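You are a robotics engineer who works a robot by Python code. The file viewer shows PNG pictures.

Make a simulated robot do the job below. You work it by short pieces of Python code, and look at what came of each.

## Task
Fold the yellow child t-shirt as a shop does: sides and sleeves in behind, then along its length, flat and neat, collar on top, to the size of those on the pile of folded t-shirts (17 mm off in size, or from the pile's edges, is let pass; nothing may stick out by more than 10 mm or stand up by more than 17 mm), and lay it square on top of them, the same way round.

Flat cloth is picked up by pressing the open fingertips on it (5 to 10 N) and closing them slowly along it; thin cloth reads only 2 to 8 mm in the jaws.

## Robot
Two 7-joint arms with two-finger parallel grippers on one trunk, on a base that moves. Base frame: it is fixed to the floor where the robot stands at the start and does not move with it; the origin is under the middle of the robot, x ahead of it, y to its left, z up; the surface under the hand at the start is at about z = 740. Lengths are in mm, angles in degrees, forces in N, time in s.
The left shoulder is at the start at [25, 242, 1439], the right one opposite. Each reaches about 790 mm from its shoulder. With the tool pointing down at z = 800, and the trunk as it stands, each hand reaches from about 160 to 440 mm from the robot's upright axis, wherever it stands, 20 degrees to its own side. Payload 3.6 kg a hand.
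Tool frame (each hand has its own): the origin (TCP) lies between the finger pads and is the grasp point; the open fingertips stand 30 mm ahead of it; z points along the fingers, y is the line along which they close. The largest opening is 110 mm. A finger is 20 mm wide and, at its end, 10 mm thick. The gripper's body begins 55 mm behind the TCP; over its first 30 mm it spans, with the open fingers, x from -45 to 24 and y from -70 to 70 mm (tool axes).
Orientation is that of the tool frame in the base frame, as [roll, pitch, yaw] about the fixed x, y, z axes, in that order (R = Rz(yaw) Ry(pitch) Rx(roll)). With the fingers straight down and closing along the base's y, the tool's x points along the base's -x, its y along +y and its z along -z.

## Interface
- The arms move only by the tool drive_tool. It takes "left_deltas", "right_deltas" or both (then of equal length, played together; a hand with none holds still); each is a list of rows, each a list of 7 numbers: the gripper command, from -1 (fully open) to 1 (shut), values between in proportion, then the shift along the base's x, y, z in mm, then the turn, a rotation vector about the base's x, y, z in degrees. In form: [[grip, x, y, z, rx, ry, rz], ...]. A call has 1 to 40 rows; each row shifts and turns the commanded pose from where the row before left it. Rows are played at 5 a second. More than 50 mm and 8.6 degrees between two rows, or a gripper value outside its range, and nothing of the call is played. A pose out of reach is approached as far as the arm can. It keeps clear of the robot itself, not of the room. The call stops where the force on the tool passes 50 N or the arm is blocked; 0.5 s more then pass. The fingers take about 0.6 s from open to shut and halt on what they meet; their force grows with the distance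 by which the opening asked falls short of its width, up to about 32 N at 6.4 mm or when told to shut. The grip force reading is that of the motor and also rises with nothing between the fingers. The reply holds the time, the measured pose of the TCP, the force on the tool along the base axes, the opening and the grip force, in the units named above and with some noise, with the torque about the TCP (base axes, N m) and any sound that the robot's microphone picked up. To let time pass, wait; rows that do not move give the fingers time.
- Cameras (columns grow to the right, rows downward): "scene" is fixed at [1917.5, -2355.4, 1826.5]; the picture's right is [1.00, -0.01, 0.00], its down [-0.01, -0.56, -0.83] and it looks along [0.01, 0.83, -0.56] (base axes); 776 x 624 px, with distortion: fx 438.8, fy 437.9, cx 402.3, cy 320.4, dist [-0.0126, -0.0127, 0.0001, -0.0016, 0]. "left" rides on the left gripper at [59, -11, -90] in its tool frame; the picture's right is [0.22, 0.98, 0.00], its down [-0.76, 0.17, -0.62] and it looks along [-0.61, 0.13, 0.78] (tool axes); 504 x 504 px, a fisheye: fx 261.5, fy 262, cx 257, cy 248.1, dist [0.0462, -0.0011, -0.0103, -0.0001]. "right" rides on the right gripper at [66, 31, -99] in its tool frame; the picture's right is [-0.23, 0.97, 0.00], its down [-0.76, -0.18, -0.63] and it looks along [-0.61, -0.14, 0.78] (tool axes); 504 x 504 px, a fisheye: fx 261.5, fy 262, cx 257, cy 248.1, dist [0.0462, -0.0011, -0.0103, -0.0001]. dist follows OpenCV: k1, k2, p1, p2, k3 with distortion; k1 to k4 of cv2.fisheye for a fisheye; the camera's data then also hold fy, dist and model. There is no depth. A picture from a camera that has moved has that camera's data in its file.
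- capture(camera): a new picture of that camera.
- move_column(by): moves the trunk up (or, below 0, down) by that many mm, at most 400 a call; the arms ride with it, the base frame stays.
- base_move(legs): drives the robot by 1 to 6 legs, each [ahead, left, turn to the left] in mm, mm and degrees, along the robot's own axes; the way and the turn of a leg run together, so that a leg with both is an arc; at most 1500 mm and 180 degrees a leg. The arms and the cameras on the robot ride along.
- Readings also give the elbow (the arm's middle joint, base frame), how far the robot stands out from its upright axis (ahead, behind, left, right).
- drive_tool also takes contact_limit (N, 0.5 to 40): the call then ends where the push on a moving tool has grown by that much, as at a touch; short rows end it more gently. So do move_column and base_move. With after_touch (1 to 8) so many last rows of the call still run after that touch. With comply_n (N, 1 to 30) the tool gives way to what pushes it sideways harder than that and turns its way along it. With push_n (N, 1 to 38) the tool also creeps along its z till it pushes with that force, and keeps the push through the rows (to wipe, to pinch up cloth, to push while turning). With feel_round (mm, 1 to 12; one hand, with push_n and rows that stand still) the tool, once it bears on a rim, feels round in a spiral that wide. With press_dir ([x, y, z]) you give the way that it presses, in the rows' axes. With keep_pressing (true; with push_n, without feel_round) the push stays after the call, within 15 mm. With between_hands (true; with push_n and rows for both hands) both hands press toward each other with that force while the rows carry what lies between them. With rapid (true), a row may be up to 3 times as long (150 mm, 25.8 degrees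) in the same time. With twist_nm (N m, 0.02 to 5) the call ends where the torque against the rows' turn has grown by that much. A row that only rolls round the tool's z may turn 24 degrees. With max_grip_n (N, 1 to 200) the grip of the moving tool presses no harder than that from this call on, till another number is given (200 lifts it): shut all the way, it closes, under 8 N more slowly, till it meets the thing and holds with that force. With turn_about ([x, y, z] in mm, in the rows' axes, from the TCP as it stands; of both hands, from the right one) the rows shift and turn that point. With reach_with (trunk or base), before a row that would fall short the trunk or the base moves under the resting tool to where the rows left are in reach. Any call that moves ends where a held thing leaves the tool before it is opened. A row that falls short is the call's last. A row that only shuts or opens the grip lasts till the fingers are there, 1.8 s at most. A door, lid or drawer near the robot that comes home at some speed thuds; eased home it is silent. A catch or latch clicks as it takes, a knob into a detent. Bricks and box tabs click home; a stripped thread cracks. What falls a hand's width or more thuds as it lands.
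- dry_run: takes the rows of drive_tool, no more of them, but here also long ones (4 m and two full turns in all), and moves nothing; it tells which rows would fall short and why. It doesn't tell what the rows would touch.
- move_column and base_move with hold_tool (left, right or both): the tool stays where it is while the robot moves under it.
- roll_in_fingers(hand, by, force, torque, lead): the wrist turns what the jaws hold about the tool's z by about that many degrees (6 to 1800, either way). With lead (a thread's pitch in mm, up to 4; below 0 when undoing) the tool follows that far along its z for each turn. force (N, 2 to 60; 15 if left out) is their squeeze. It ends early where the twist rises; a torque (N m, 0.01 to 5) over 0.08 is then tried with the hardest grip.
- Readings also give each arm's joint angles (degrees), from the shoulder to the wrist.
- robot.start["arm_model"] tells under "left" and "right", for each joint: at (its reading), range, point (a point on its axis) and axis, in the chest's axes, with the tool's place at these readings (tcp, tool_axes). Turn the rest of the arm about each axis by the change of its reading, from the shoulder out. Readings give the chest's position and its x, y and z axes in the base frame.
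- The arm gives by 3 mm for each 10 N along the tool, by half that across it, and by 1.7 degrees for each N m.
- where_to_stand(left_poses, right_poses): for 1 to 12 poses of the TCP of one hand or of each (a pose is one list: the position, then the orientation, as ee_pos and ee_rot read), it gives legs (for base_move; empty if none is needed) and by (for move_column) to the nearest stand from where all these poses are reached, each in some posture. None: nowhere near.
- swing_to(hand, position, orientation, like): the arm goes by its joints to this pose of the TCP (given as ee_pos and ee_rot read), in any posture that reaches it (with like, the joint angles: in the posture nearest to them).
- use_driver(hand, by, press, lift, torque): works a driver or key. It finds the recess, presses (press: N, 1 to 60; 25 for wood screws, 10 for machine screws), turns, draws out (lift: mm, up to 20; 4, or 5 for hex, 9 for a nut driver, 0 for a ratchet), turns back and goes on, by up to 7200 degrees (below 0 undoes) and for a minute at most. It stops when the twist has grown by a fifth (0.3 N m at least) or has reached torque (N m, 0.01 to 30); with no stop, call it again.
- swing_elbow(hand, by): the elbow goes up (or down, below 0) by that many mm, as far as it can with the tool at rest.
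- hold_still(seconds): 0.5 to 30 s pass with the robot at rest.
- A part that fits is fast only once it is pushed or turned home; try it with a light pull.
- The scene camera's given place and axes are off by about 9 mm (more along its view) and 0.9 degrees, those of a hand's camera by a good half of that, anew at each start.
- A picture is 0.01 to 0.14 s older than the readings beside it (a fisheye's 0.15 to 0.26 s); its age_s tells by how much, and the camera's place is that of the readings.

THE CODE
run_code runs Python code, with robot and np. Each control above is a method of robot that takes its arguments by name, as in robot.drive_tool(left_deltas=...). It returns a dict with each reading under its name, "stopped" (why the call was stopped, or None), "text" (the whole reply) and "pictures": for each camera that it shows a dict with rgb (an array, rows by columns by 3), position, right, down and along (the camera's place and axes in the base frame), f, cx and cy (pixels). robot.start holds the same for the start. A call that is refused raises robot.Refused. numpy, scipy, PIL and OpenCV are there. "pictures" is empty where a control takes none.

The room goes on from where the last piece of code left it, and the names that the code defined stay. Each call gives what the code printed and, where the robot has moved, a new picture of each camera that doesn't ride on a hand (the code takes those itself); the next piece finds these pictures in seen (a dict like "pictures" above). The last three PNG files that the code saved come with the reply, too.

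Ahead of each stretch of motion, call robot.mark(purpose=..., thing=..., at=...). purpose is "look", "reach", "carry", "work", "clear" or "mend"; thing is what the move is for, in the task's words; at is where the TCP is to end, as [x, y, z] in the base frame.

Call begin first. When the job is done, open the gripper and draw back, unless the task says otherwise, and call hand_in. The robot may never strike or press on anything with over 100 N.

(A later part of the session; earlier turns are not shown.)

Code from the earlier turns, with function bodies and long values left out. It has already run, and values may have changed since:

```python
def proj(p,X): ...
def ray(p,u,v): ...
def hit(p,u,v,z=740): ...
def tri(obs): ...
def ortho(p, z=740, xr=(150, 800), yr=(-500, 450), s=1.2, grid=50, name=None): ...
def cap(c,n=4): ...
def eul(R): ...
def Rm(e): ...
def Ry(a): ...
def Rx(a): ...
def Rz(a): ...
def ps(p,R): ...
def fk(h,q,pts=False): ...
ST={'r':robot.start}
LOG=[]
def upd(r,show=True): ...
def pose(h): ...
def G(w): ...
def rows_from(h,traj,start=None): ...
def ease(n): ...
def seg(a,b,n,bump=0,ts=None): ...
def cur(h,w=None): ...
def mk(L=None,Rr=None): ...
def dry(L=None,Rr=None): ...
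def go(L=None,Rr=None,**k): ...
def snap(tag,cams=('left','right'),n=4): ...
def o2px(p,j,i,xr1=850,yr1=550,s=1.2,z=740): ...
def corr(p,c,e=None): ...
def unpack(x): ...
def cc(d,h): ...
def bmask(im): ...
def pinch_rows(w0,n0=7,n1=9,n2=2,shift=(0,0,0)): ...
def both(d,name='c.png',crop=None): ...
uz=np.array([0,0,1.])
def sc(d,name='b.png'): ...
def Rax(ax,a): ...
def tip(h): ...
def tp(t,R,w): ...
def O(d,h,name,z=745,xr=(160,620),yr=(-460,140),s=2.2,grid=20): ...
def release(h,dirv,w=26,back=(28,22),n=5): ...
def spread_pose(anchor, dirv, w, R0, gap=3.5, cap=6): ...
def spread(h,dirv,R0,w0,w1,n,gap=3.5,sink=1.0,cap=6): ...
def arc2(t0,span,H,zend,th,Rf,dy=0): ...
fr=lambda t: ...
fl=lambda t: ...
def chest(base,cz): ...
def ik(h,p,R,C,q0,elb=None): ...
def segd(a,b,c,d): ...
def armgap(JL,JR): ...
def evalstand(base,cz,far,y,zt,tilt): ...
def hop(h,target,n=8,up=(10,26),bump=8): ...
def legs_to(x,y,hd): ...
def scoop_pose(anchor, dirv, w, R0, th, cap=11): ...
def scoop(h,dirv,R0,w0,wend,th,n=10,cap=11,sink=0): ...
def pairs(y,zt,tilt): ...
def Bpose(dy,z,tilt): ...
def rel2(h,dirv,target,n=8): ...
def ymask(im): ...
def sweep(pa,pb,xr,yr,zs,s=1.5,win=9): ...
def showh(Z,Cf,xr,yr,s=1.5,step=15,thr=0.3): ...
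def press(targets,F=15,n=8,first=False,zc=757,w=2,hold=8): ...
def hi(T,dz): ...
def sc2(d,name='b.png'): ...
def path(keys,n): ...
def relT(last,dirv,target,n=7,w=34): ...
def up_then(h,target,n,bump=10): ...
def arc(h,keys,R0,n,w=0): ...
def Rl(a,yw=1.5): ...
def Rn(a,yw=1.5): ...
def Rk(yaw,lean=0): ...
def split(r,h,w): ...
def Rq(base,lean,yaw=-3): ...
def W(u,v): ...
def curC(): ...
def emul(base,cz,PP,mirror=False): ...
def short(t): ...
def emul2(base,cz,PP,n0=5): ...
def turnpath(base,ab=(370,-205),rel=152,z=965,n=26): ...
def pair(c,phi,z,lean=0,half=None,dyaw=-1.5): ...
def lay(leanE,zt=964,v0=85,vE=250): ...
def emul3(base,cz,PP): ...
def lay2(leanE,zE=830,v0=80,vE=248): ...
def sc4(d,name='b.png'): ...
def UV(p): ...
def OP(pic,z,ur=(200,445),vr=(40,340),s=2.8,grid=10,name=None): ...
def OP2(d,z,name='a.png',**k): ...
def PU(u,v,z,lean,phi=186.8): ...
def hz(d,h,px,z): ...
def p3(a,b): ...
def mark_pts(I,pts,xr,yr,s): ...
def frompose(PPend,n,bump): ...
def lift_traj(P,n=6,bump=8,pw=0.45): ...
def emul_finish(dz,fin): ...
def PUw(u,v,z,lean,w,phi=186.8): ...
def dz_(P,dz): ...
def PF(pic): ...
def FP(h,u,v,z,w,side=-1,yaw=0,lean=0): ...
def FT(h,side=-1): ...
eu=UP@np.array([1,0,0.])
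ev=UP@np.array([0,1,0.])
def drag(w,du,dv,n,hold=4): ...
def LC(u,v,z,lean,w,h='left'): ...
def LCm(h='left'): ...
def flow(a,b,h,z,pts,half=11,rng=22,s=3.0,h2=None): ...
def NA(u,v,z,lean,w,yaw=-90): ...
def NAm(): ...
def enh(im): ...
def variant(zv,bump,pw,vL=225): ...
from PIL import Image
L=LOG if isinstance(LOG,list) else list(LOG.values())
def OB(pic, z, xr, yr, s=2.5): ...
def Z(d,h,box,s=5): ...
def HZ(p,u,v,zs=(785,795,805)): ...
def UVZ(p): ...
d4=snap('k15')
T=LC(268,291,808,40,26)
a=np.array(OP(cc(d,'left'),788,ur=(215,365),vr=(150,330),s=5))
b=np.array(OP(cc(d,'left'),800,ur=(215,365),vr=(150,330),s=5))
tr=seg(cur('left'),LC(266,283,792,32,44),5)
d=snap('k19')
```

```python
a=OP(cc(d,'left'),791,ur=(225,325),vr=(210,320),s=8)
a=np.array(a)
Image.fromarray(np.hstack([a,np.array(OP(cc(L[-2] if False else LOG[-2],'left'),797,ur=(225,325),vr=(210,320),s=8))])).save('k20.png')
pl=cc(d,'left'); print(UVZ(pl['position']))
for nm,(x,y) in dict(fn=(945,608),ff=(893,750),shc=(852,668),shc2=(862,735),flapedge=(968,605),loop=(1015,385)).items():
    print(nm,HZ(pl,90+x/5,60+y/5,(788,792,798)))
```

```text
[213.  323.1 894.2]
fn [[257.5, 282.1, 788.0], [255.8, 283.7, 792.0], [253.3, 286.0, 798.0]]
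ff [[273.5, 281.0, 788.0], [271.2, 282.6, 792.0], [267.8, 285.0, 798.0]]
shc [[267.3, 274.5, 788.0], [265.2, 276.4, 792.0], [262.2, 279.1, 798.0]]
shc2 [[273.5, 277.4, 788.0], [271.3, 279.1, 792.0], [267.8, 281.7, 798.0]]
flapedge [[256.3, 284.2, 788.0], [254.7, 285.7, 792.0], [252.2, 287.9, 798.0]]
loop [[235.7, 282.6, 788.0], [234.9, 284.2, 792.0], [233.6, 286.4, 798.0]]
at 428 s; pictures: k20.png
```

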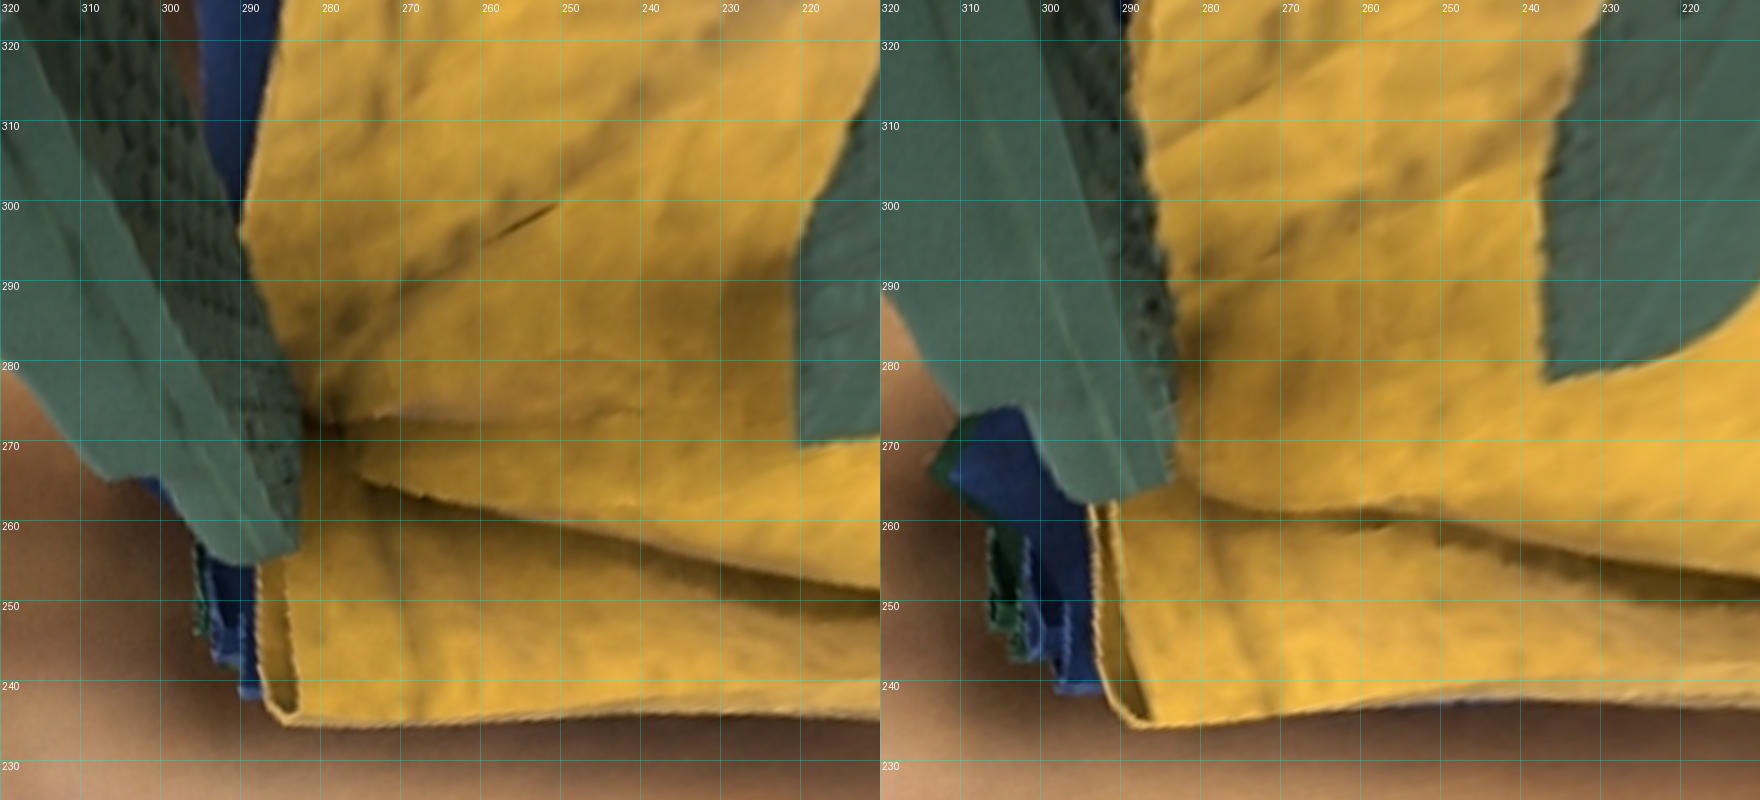

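```python
K=path([[266,283,792],[260,281,791.3],[259.5,276,791],[263,270,791.2],[267,265,791.5]],9)
tr=[LC(k[0],k[1],k[2],32,44) for k in K]
r=go(L=tr)
print(LCm())
d=snap('k21')
Image.fromarray(Z(d,'left',(90,60,390,310),5)).save('k21.png')
```

```text
stopped: None
left [227.1 298.  828.6] [-148.2   -0.3 -171.4] F [-0.7 -1.  -0.5] w 44.0 gf 0.0 q [ 54.  18. -82.  80. 100. -72.  49.]
right [356.5 346.5 820.7] [179.7   0.1   8.5] F [-1.6 -0.6  8. ] w 50.4 gf 0.6 q [ 43. -12. -21.  50. 148. 110.  13.]
base [-108.9, 104.2, 33.0] chest [-82.6, 120.5, 1262.8] t 429.8
[267.5 265.  791.5]
at 430 s; pictures: scene, k21.png
```

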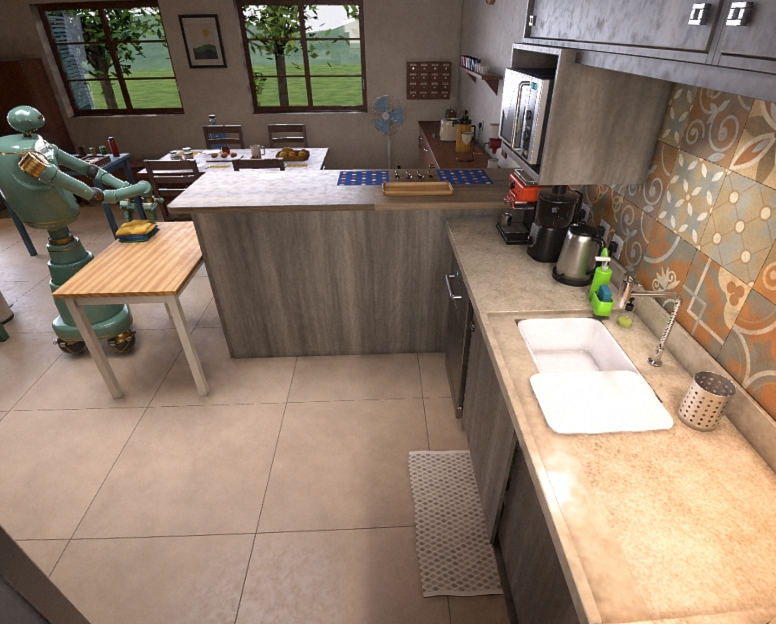

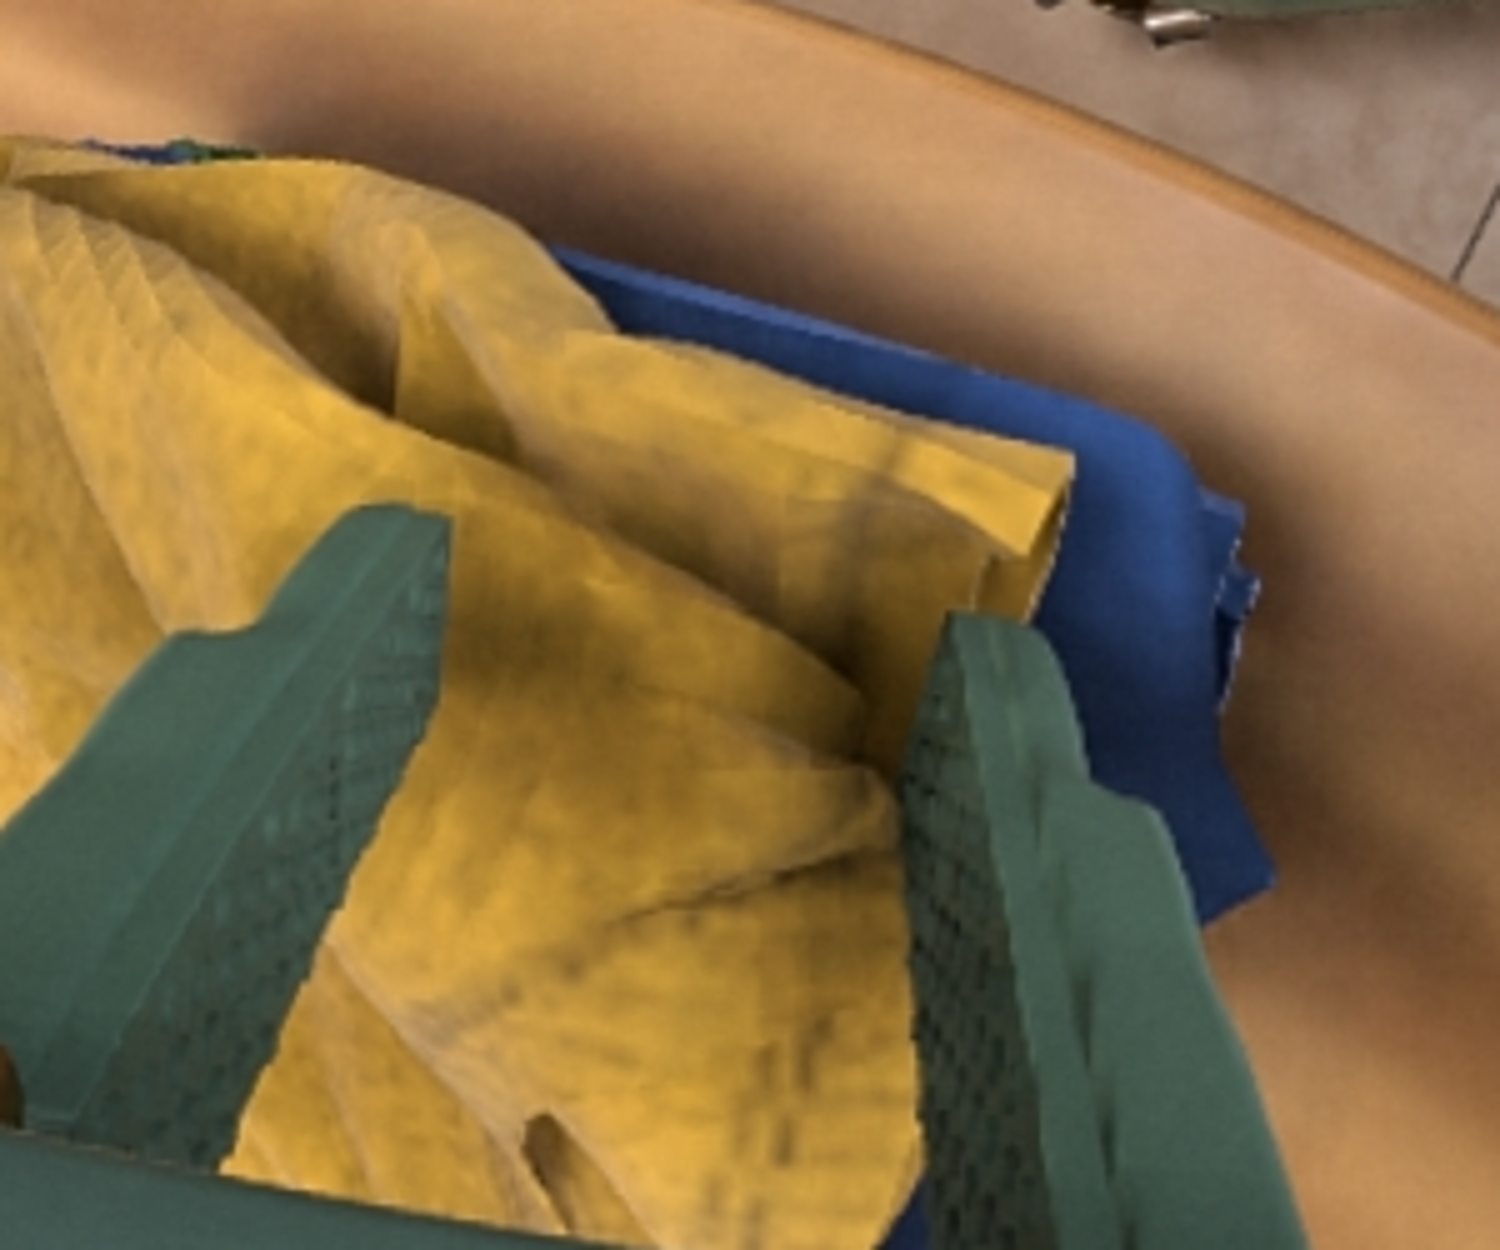

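```python
robot.mark(purpose='mend',thing='yellow t-shirt: pull the puckered corner straight',at=[float(x) for x in LC(265,284,791,32,44)[0]])
tr=seg(cur('left',44),LC(265,284,790.5,32,44),7)
r=go(L=tr)
print(LCm())
d=snap('k22')
Image.fromarray(Z(d,'left',(90,60,390,310),5)).save('k22.png')
```

```text
stopped: None
left [221.3 315.6 827.8] [-147.6    0.2 -171.9] F [-0.4 -1.4 -0.4] w 44.0 gf 0.0 q [ 53.  20. -81.  81. 102. -72.  46.]
right [356.5 346.5 820.7] [179.7   0.1   8.5] F [-1.7 -0.6  8. ] w 50.4 gf 0.2 q [ 43. -12. -21.  50. 148. 110.  13.]
base [-108.9, 104.2, 33.0] chest [-82.6, 120.6, 1262.8] t 431.5
[264.7 282.8 790.7]
at 432 s; pictures: scene, k22.png
```

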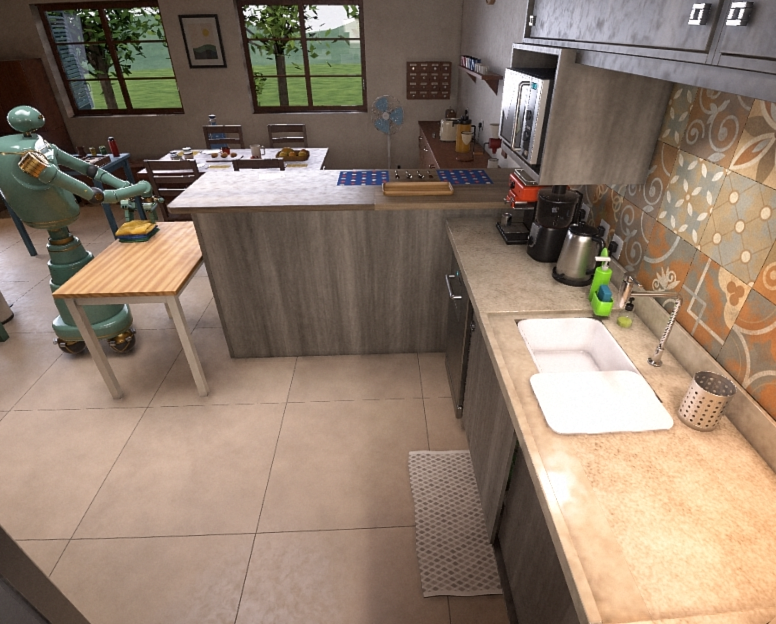

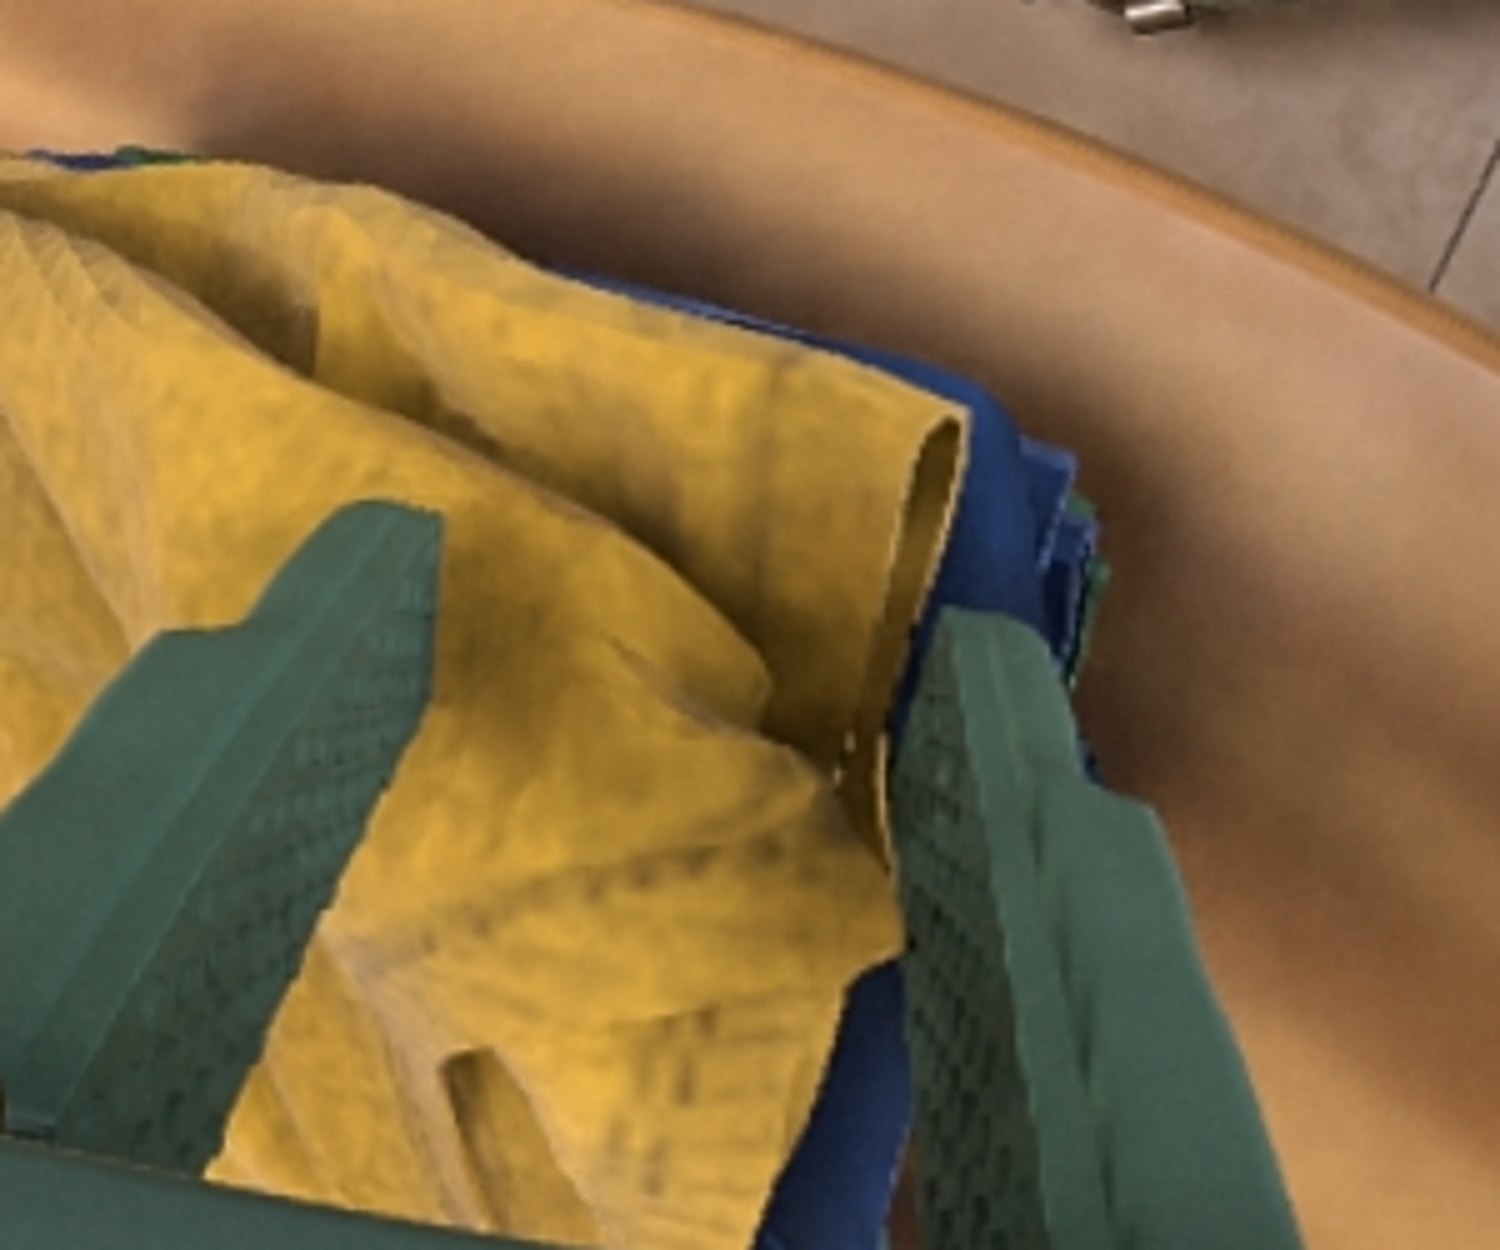

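```python
pl=cc(d,'left'); print(UVZ(pl['position']))
for nm,(x,y) in dict(tip=(903,952),band=(850,990),band2=(800,1150),base=(815,770),shc=(768,680),hemedge=(882,740),hemhid=(888,860),loop=(958,410),slit=(470,1060)).items():
    print(nm,HZ(pl,90+x/5,60+y/5,(788,795,802,810,818)))
pr=cc(d,'right')
Image.fromarray(np.hstack([d['left']['rgb'],d['right']['rgb']]).astype(np.uint8)).resize((2016,1008),Image.BICUBIC).save('k23.png')
sc4(snap('k23',('scene',),6),'k24.png')
```

```text
[211.7 324.3 892.3]
tip [[293.8, 288.9, 788.0], [288.3, 291.3, 795.0], [282.8, 293.7, 802.0], [276.5, 296.4, 810.0], [270.2, 299.1, 818.0]]
band [[302.1, 284.4, 788.0], [296.0, 287.1, 795.0], [289.9, 289.8, 802.0], [283.0, 292.8, 810.0], [276.1, 295.9, 818.0]]
band2 [[328.7, 284.1, 788.0], [320.8, 286.8, 795.0], [313.0, 289.5, 802.0], [304.0, 292.6, 810.0], [295.0, 295.7, 818.0]]
base [[278.8, 273.9, 788.0], [274.3, 277.3, 795.0], [269.8, 280.7, 802.0], [264.7, 284.6, 810.0], [259.5, 288.4, 818.0]]
shc [[271.8, 266.4, 788.0], [267.7, 270.3, 795.0], [263.7, 274.2, 802.0], [259.1, 278.6, 810.0], [254.5, 283.1, 818.0]]
hemedge [[272.1, 280.2, 788.0], [268.1, 283.2, 795.0], [264.0, 286.1, 802.0], [259.4, 289.5, 810.0], [254.7, 292.9, 818.0]]
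hemhid [[284.4, 284.4, 788.0], [279.5, 287.0, 795.0], [274.6, 289.7, 802.0], [269.1, 292.8, 810.0], [263.5, 295.9, 818.0]]
loop [[238.9, 278.9, 788.0], [237.1, 282.0, 795.0], [235.3, 285.0, 802.0], [233.2, 288.5, 810.0], [231.1, 292.0, 818.0]]
slit [[351.8, 229.4, 788.0], [342.4, 235.8, 795.0], [333.0, 242.2, 802.0], [322.2, 249.5, 810.0], [311.5, 256.7, 818.0]]
at 432 s; pictures: k24.png
```

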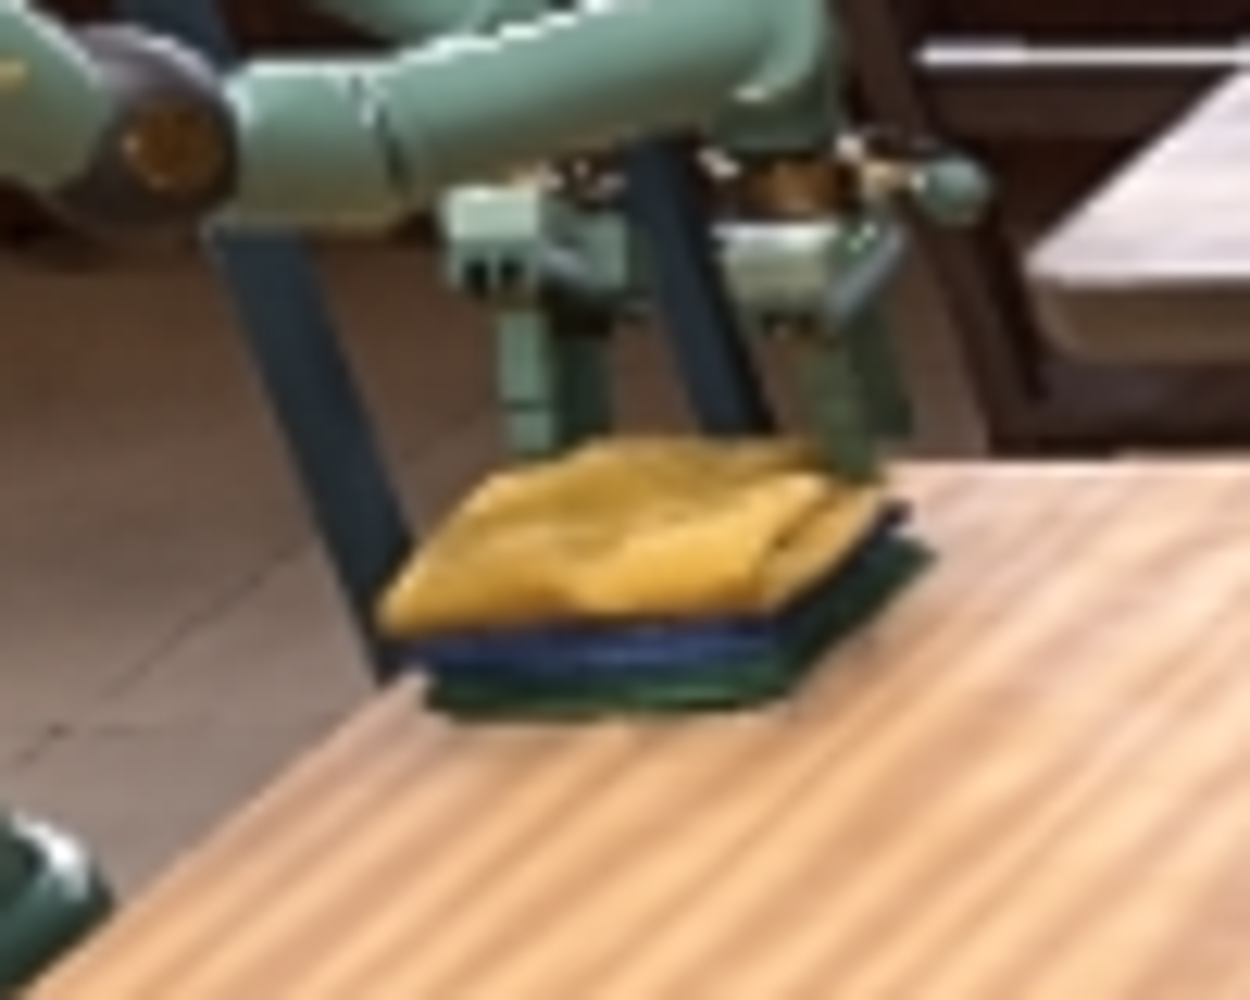

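```python
def SA(u,v,z,lean,w,sg=1):
    a=np.radians(lean)
    E=np.r_[eu[:2],0] if len(eu)==2 else np.array(eu,float); V=np.r_[ev[:2],0] if len(ev)==2 else np.array(ev,float)
    f=np.sin(a)*E-np.cos(a)*uz; c=-np.cos(a)*E-np.sin(a)*uz
    x=sg*V; y=np.cross(f,x)
    R=np.c_[x,y,f]
    P=np.r_[W(u,v)[:2],z]
    return (P-c*w/2-30*f,R,w)
def SAm():
    p,R=pose('left'); w=ST['r']['left_width']
    c=[p+R@np.array([0,s*w/2,30]) for s in (-1,1)]
    c.sort(key=lambda q:q[2]); return np.round(UVZ(c[0]),1),np.round(UVZ(c[1]),1)
for sg in (1,-1):
  for lean in (30,45):
    mid=LC(258,292,830,25,40)
    tr=seg(cur('left'),mid,4)+seg(mid,SA(240,240,825,lean,34,sg),16)+seg(SA(240,240,825,lean,34,sg),SA(275,240,797,lean,34,sg),4)+seg(SA(275,240,797,lean,34,sg),SA(225,245,797,lean,34,sg),4)
    print(sg,lean,short(robot.dry_run(**mk(L=tr))['text'])[:600])
```

```text
1 30 OK
1 45 OK
-1 30 OK
-1 45 OK
at 432 s; pictures: scene
```

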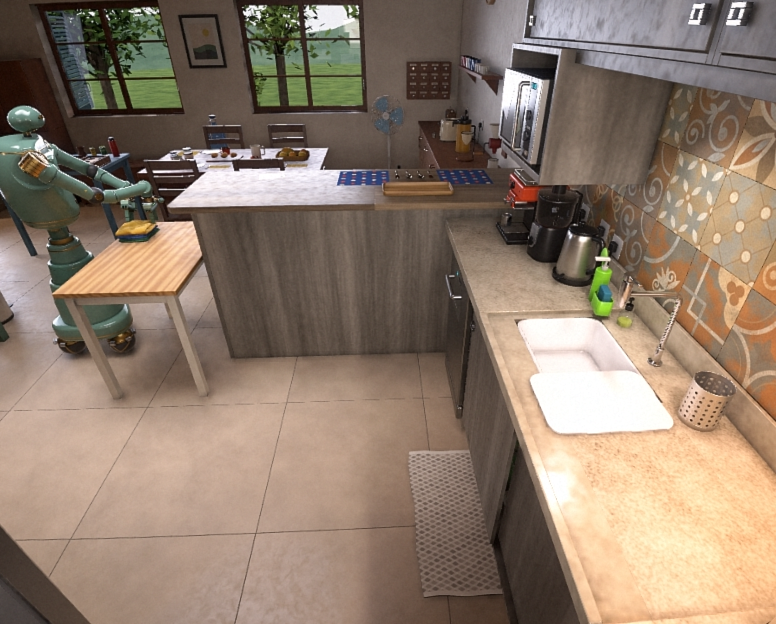

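```python
from scipy.spatial.transform import Rotation as Rot, Slerp
def blend(Ts,n,rt=None):
    # smooth path through poses Ts (first = start); rotation keyed at the same knots
    from scipy.interpolate import PchipInterpolator
    P=np.array([t[0] for t in Ts]); Rs=Rot.from_matrix([t[1] for t in Ts]); ws=np.array([t[2] for t in Ts],float)
    dl=np.linalg.norm(np.diff(P,axis=0),axis=1); da=np.degrees([(Rs[i+1]*Rs[i].inv()).magnitude() for i in range(len(Ts)-1)])
    s=np.r_[0,np.cumsum(np.maximum(np.hypot(dl,da*2.5),4))]; s/=s[-1]
    f=PchipInterpolator(s,np.c_[P,ws]); sl=Slerp(s,Rs)
    t=np.arange(1,n+1)/n; t=0.45*t+0.55*(t*t*(3-2*t)); t=np.clip(t,0,1)
    return [(f(x)[:3],sl(x).as_matrix(),float(f(x)[3])) for x in t]
T=SA(236,240,815,45,34,1)
tr=blend([cur('left',44),LC(252,290,800,32,44),LC(243,288,828,28,40),T],18)
print(short(robot.dry_run(**mk(L=tr))['text']))
rows=np.array(mk(L=tr)['left_deltas']); print(np.linalg.norm(rows[:,1:4],axis=1).max(),np.linalg.norm(rows[:,4:],axis=1).max())
print(min(min((t[0]+t[1]@np.array([0,s*(t[2]/2+10),30]))[2] for s in(-1,1)) for t in tr[5:]))
robot.mark(purpose='reach',thing='yellow t-shirt: near edge of the top half',at=[float(x) for x in SA(272,240,797,45,34,1)[0]])
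r=go(L=tr)
print(SAm())
d=snap('k25')
Image.fromarray(np.asarray(d['left']['rgb']).astype(np.uint8)).resize((1512,1512),Image.BICUBIC).save('k25.png')
```

```text
OK
18.11390492338341 9.134811339302901
807.9289321881345
Traceback (most recent call last):
  File "code212", line 17, in <module>
    r=go(L=tr)
  File "code7", line 38, in go
    def go(L=None,Rr=None,**k): return upd(robot.drive_tool(**mk(L,Rr),**k))
                                           ~~~~~~~~~~~~~~~~^^^^^^^^^^^^^^^^
Refused: row 7 steps farther than a row can; nothing moved
at 432 s; pictures: scene
```

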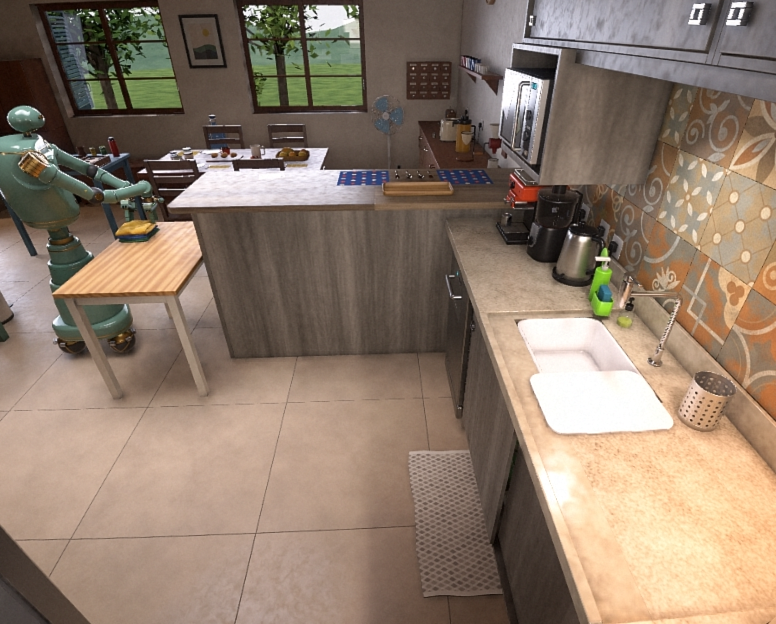

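```python
tr=blend([cur('left',44),LC(252,290,800,32,44),LC(243,288,828,28,40),T],21)
r=go(L=tr)
print(SAm())
d=snap('k25')
Image.fromarray(np.asarray(d['left']['rgb']).astype(np.uint8)).resize((1512,1512),Image.BICUBIC).save('k25.png')
```

```text
stopped: None
left [189.5 270.2 848.1] [134.9  -0.1  98.5] F [-0.2 -0.2  0.2] w 35.0 gf 0.1 q [  62.   14. -118.  111.   26.  -92.   38.]
right [356.6 346.5 820.7] [179.7   0.1   8.5] F [-1.4 -0.4  7.8] w 50.4 gf 0.3 q [ 43. -13. -21.  50. 148. 110.  13.]
base [-108.9, 104.2, 33.0] chest [-82.6, 120.5, 1263.0] t 436.3
(array([235.4, 240.1, 814.5]), array([260.1, 240.1, 839.3]))
at 436 s; pictures: scene, k25.png
```

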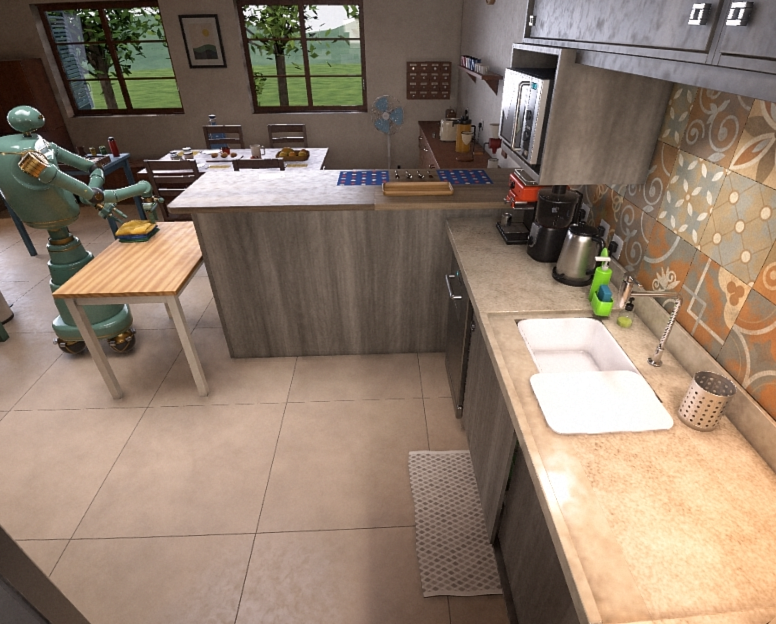

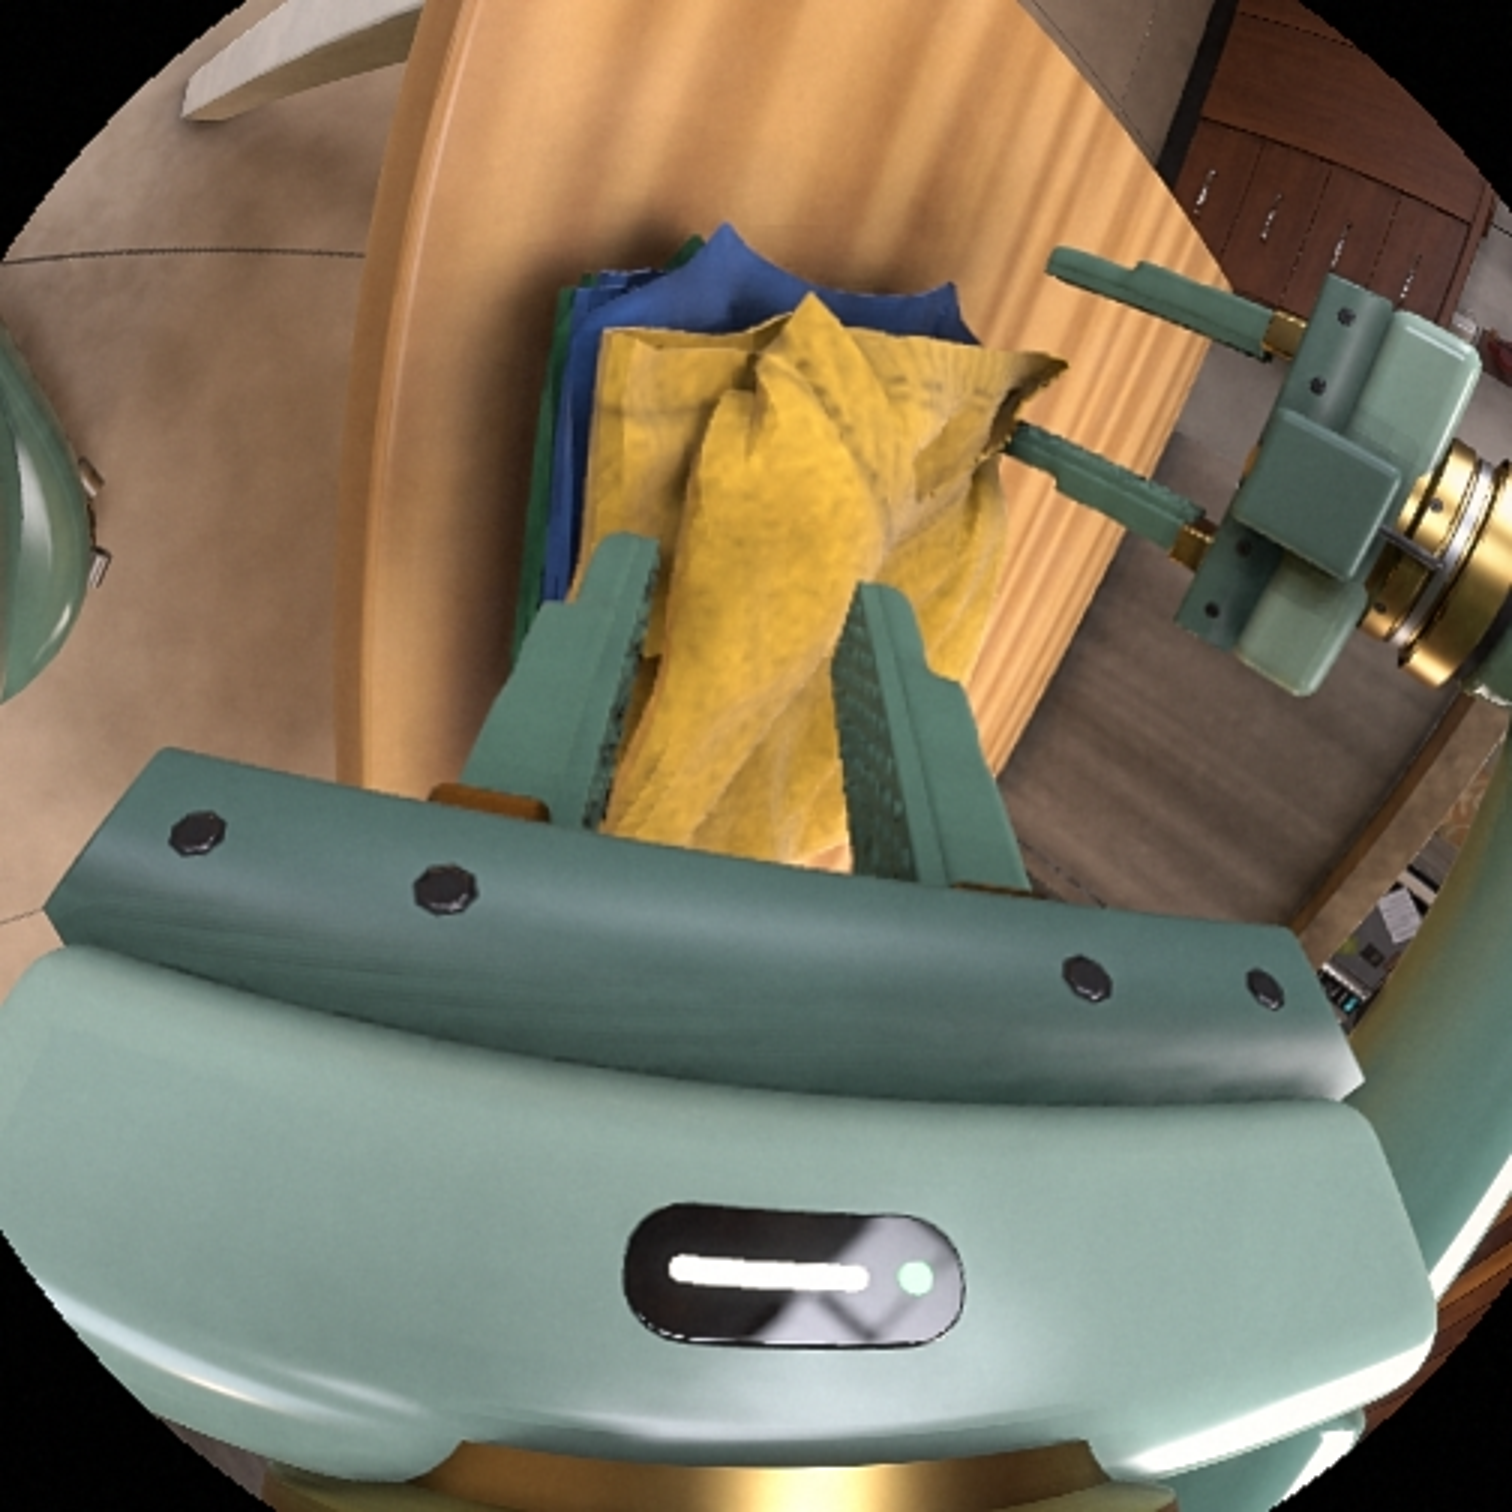

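```python
pa=cc(LOG[-3],'left') if LOG[-3]['tag']=='k22' else cc([e for e in LOG if e['tag']=='k22'][-1],'left'); pb=cc(d,'left')
print(UVZ(pb['position']))
Image.fromarray(Z(d,'left',(160,60,370,270),7)).save('k26.png')
def T2(a,b):
    X=tri([(pa,90+a[0]/5,60+a[1]/5),(pb,b[0]/3,b[1]/3)])
    return X
for nm,a,b in (('tip',(903,952),(812,292)),('loop',(958,410),(605,332)),('shc',(768,680),(725,395)),('base',(815,770),(760,358)),('blue',(1072,458),(578,290))):
    X=T2(a,b); 
    print(nm,X if not isinstance(X,np.ndarray) else np.round(UVZ(X),1), np.round(UVZ(X[0]),1) if isinstance(X,tuple) else '')
```

```text
[149.  306.  908.9]
tip (array([245.5, 330.3, 789.7]), [array([ 4., -1.]), array([1.7, 2.7])]) [290.6 291.4 789.7]
loop (array([195.8, 311. , 786.7]), [array([ 2.6, -0.4]), array([0.9, 1.8])]) [238.7 279.5 786.7]
shc (array([229.4, 303.8, 788.6]), [array([ 1.4, -0.3]), array([0.6, 1. ])]) [270.9 267.5 788.6]
base (array([232.7, 313.6, 791.9]), [array([ 1.8, -0.4]), array([0.8, 1.2])]) [275.6 276.8 791.9]
blue (array([200.5, 316.6, 767.4]), [array([ 2.1, -0.2]), array([0.7, 1.6])]) [244.1 284.4 767.4]
at 436 s; pictures: k26.png
```

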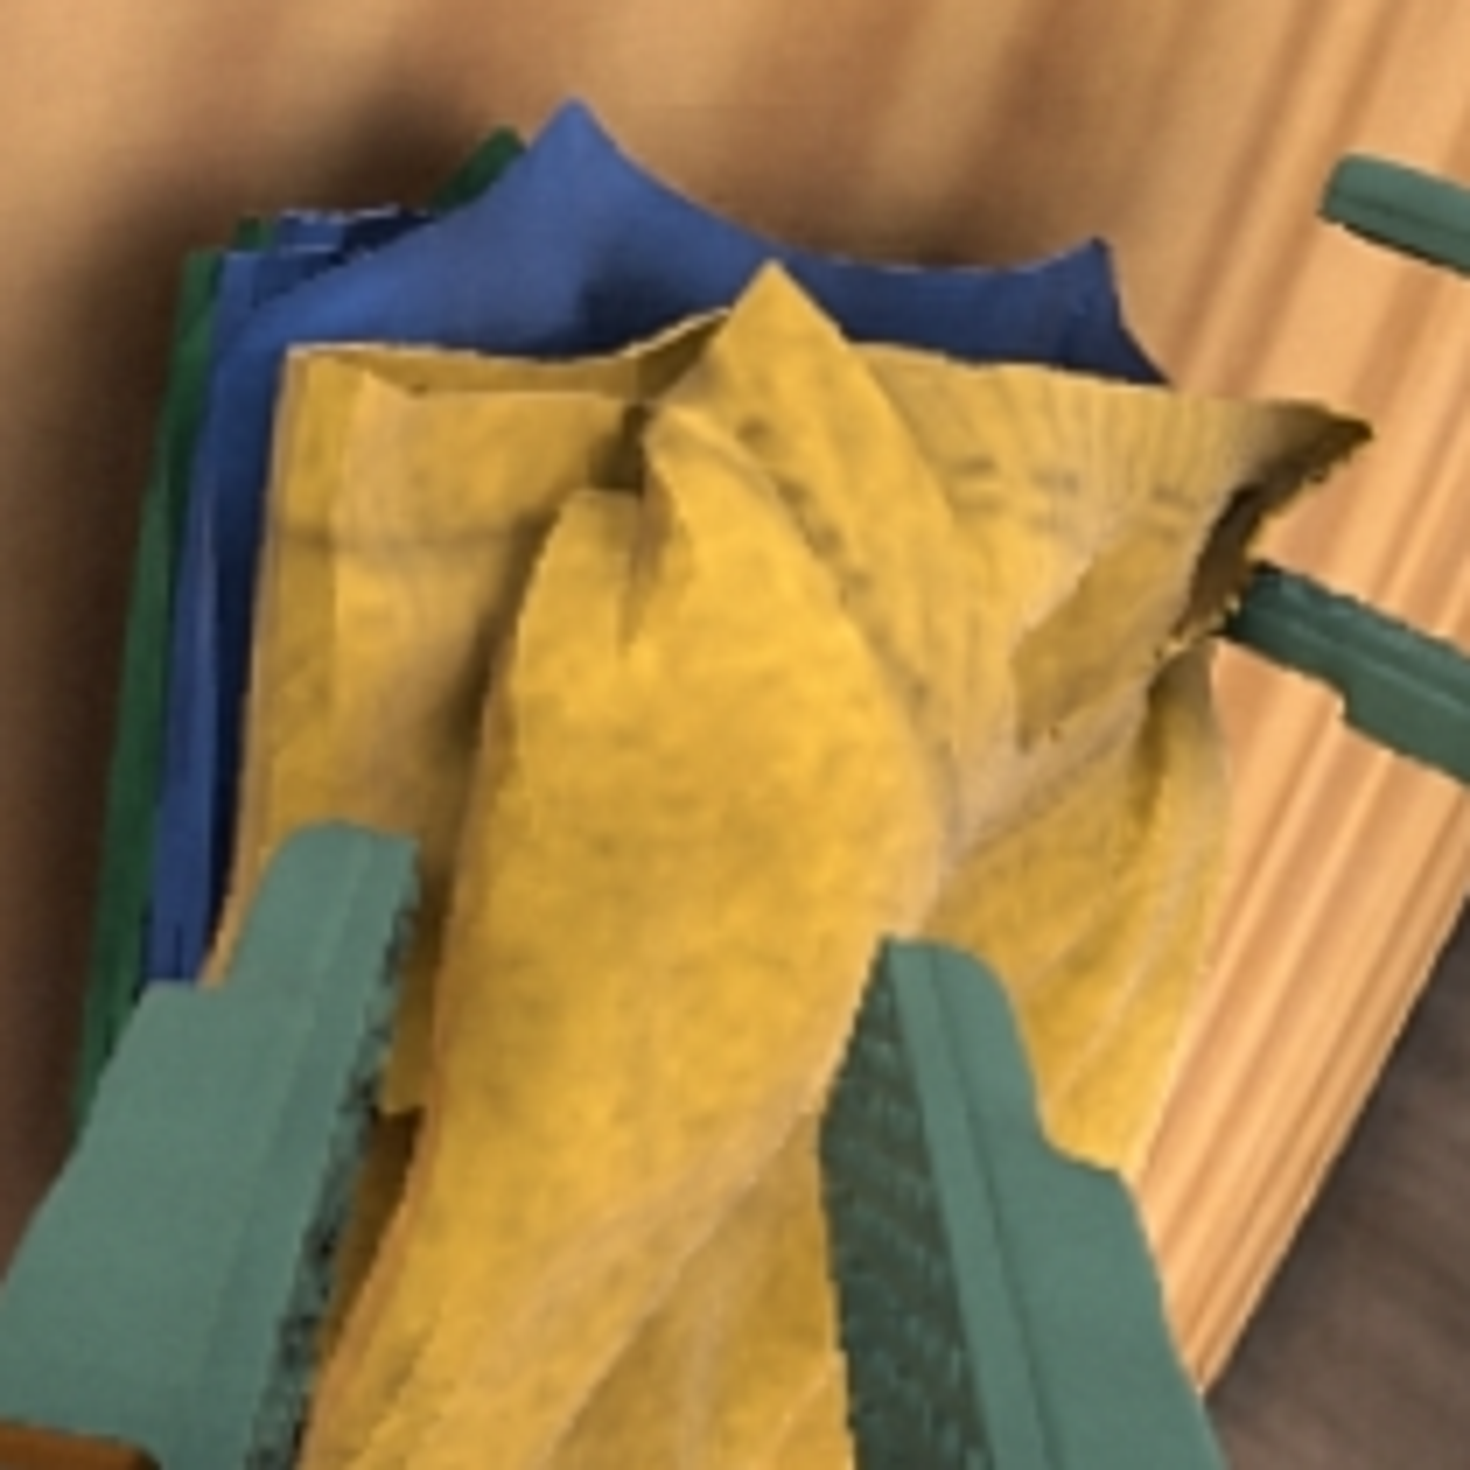

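```python
tr=blend([cur('left',34),SA(250,240,799,45,34,1),SA(257,240,794,45,34,1)],6)
r=go(L=tr)
print(SAm())
d6=d
d=snap('k27')
Image.fromarray(Z(d,'left',(140,40,370,280),6)).save('k27.png')
```

```text
stopped: None
left [210.8 273.6 827.5] [134.8   0.4  98.2] F [-0.7 -0.6  0.5] w 31.9 gf 0.1 q [  63.   12. -119.  104.   24.  -85.   37.]
right [356.6 346.6 820.7] [179.7   0.1   8.5] F [-1.  -0.5  7.5] w 50.4 gf 0.4 q [ 43. -13. -21.  50. 148. 110.  13.]
base [-108.9, 104.2, 33.0] chest [-82.7, 120.5, 1262.9] t 438.2
(array([258.1, 240.1, 795. ]), array([280.6, 240.2, 817.7]))
at 438 s; pictures: scene, k27.png
```

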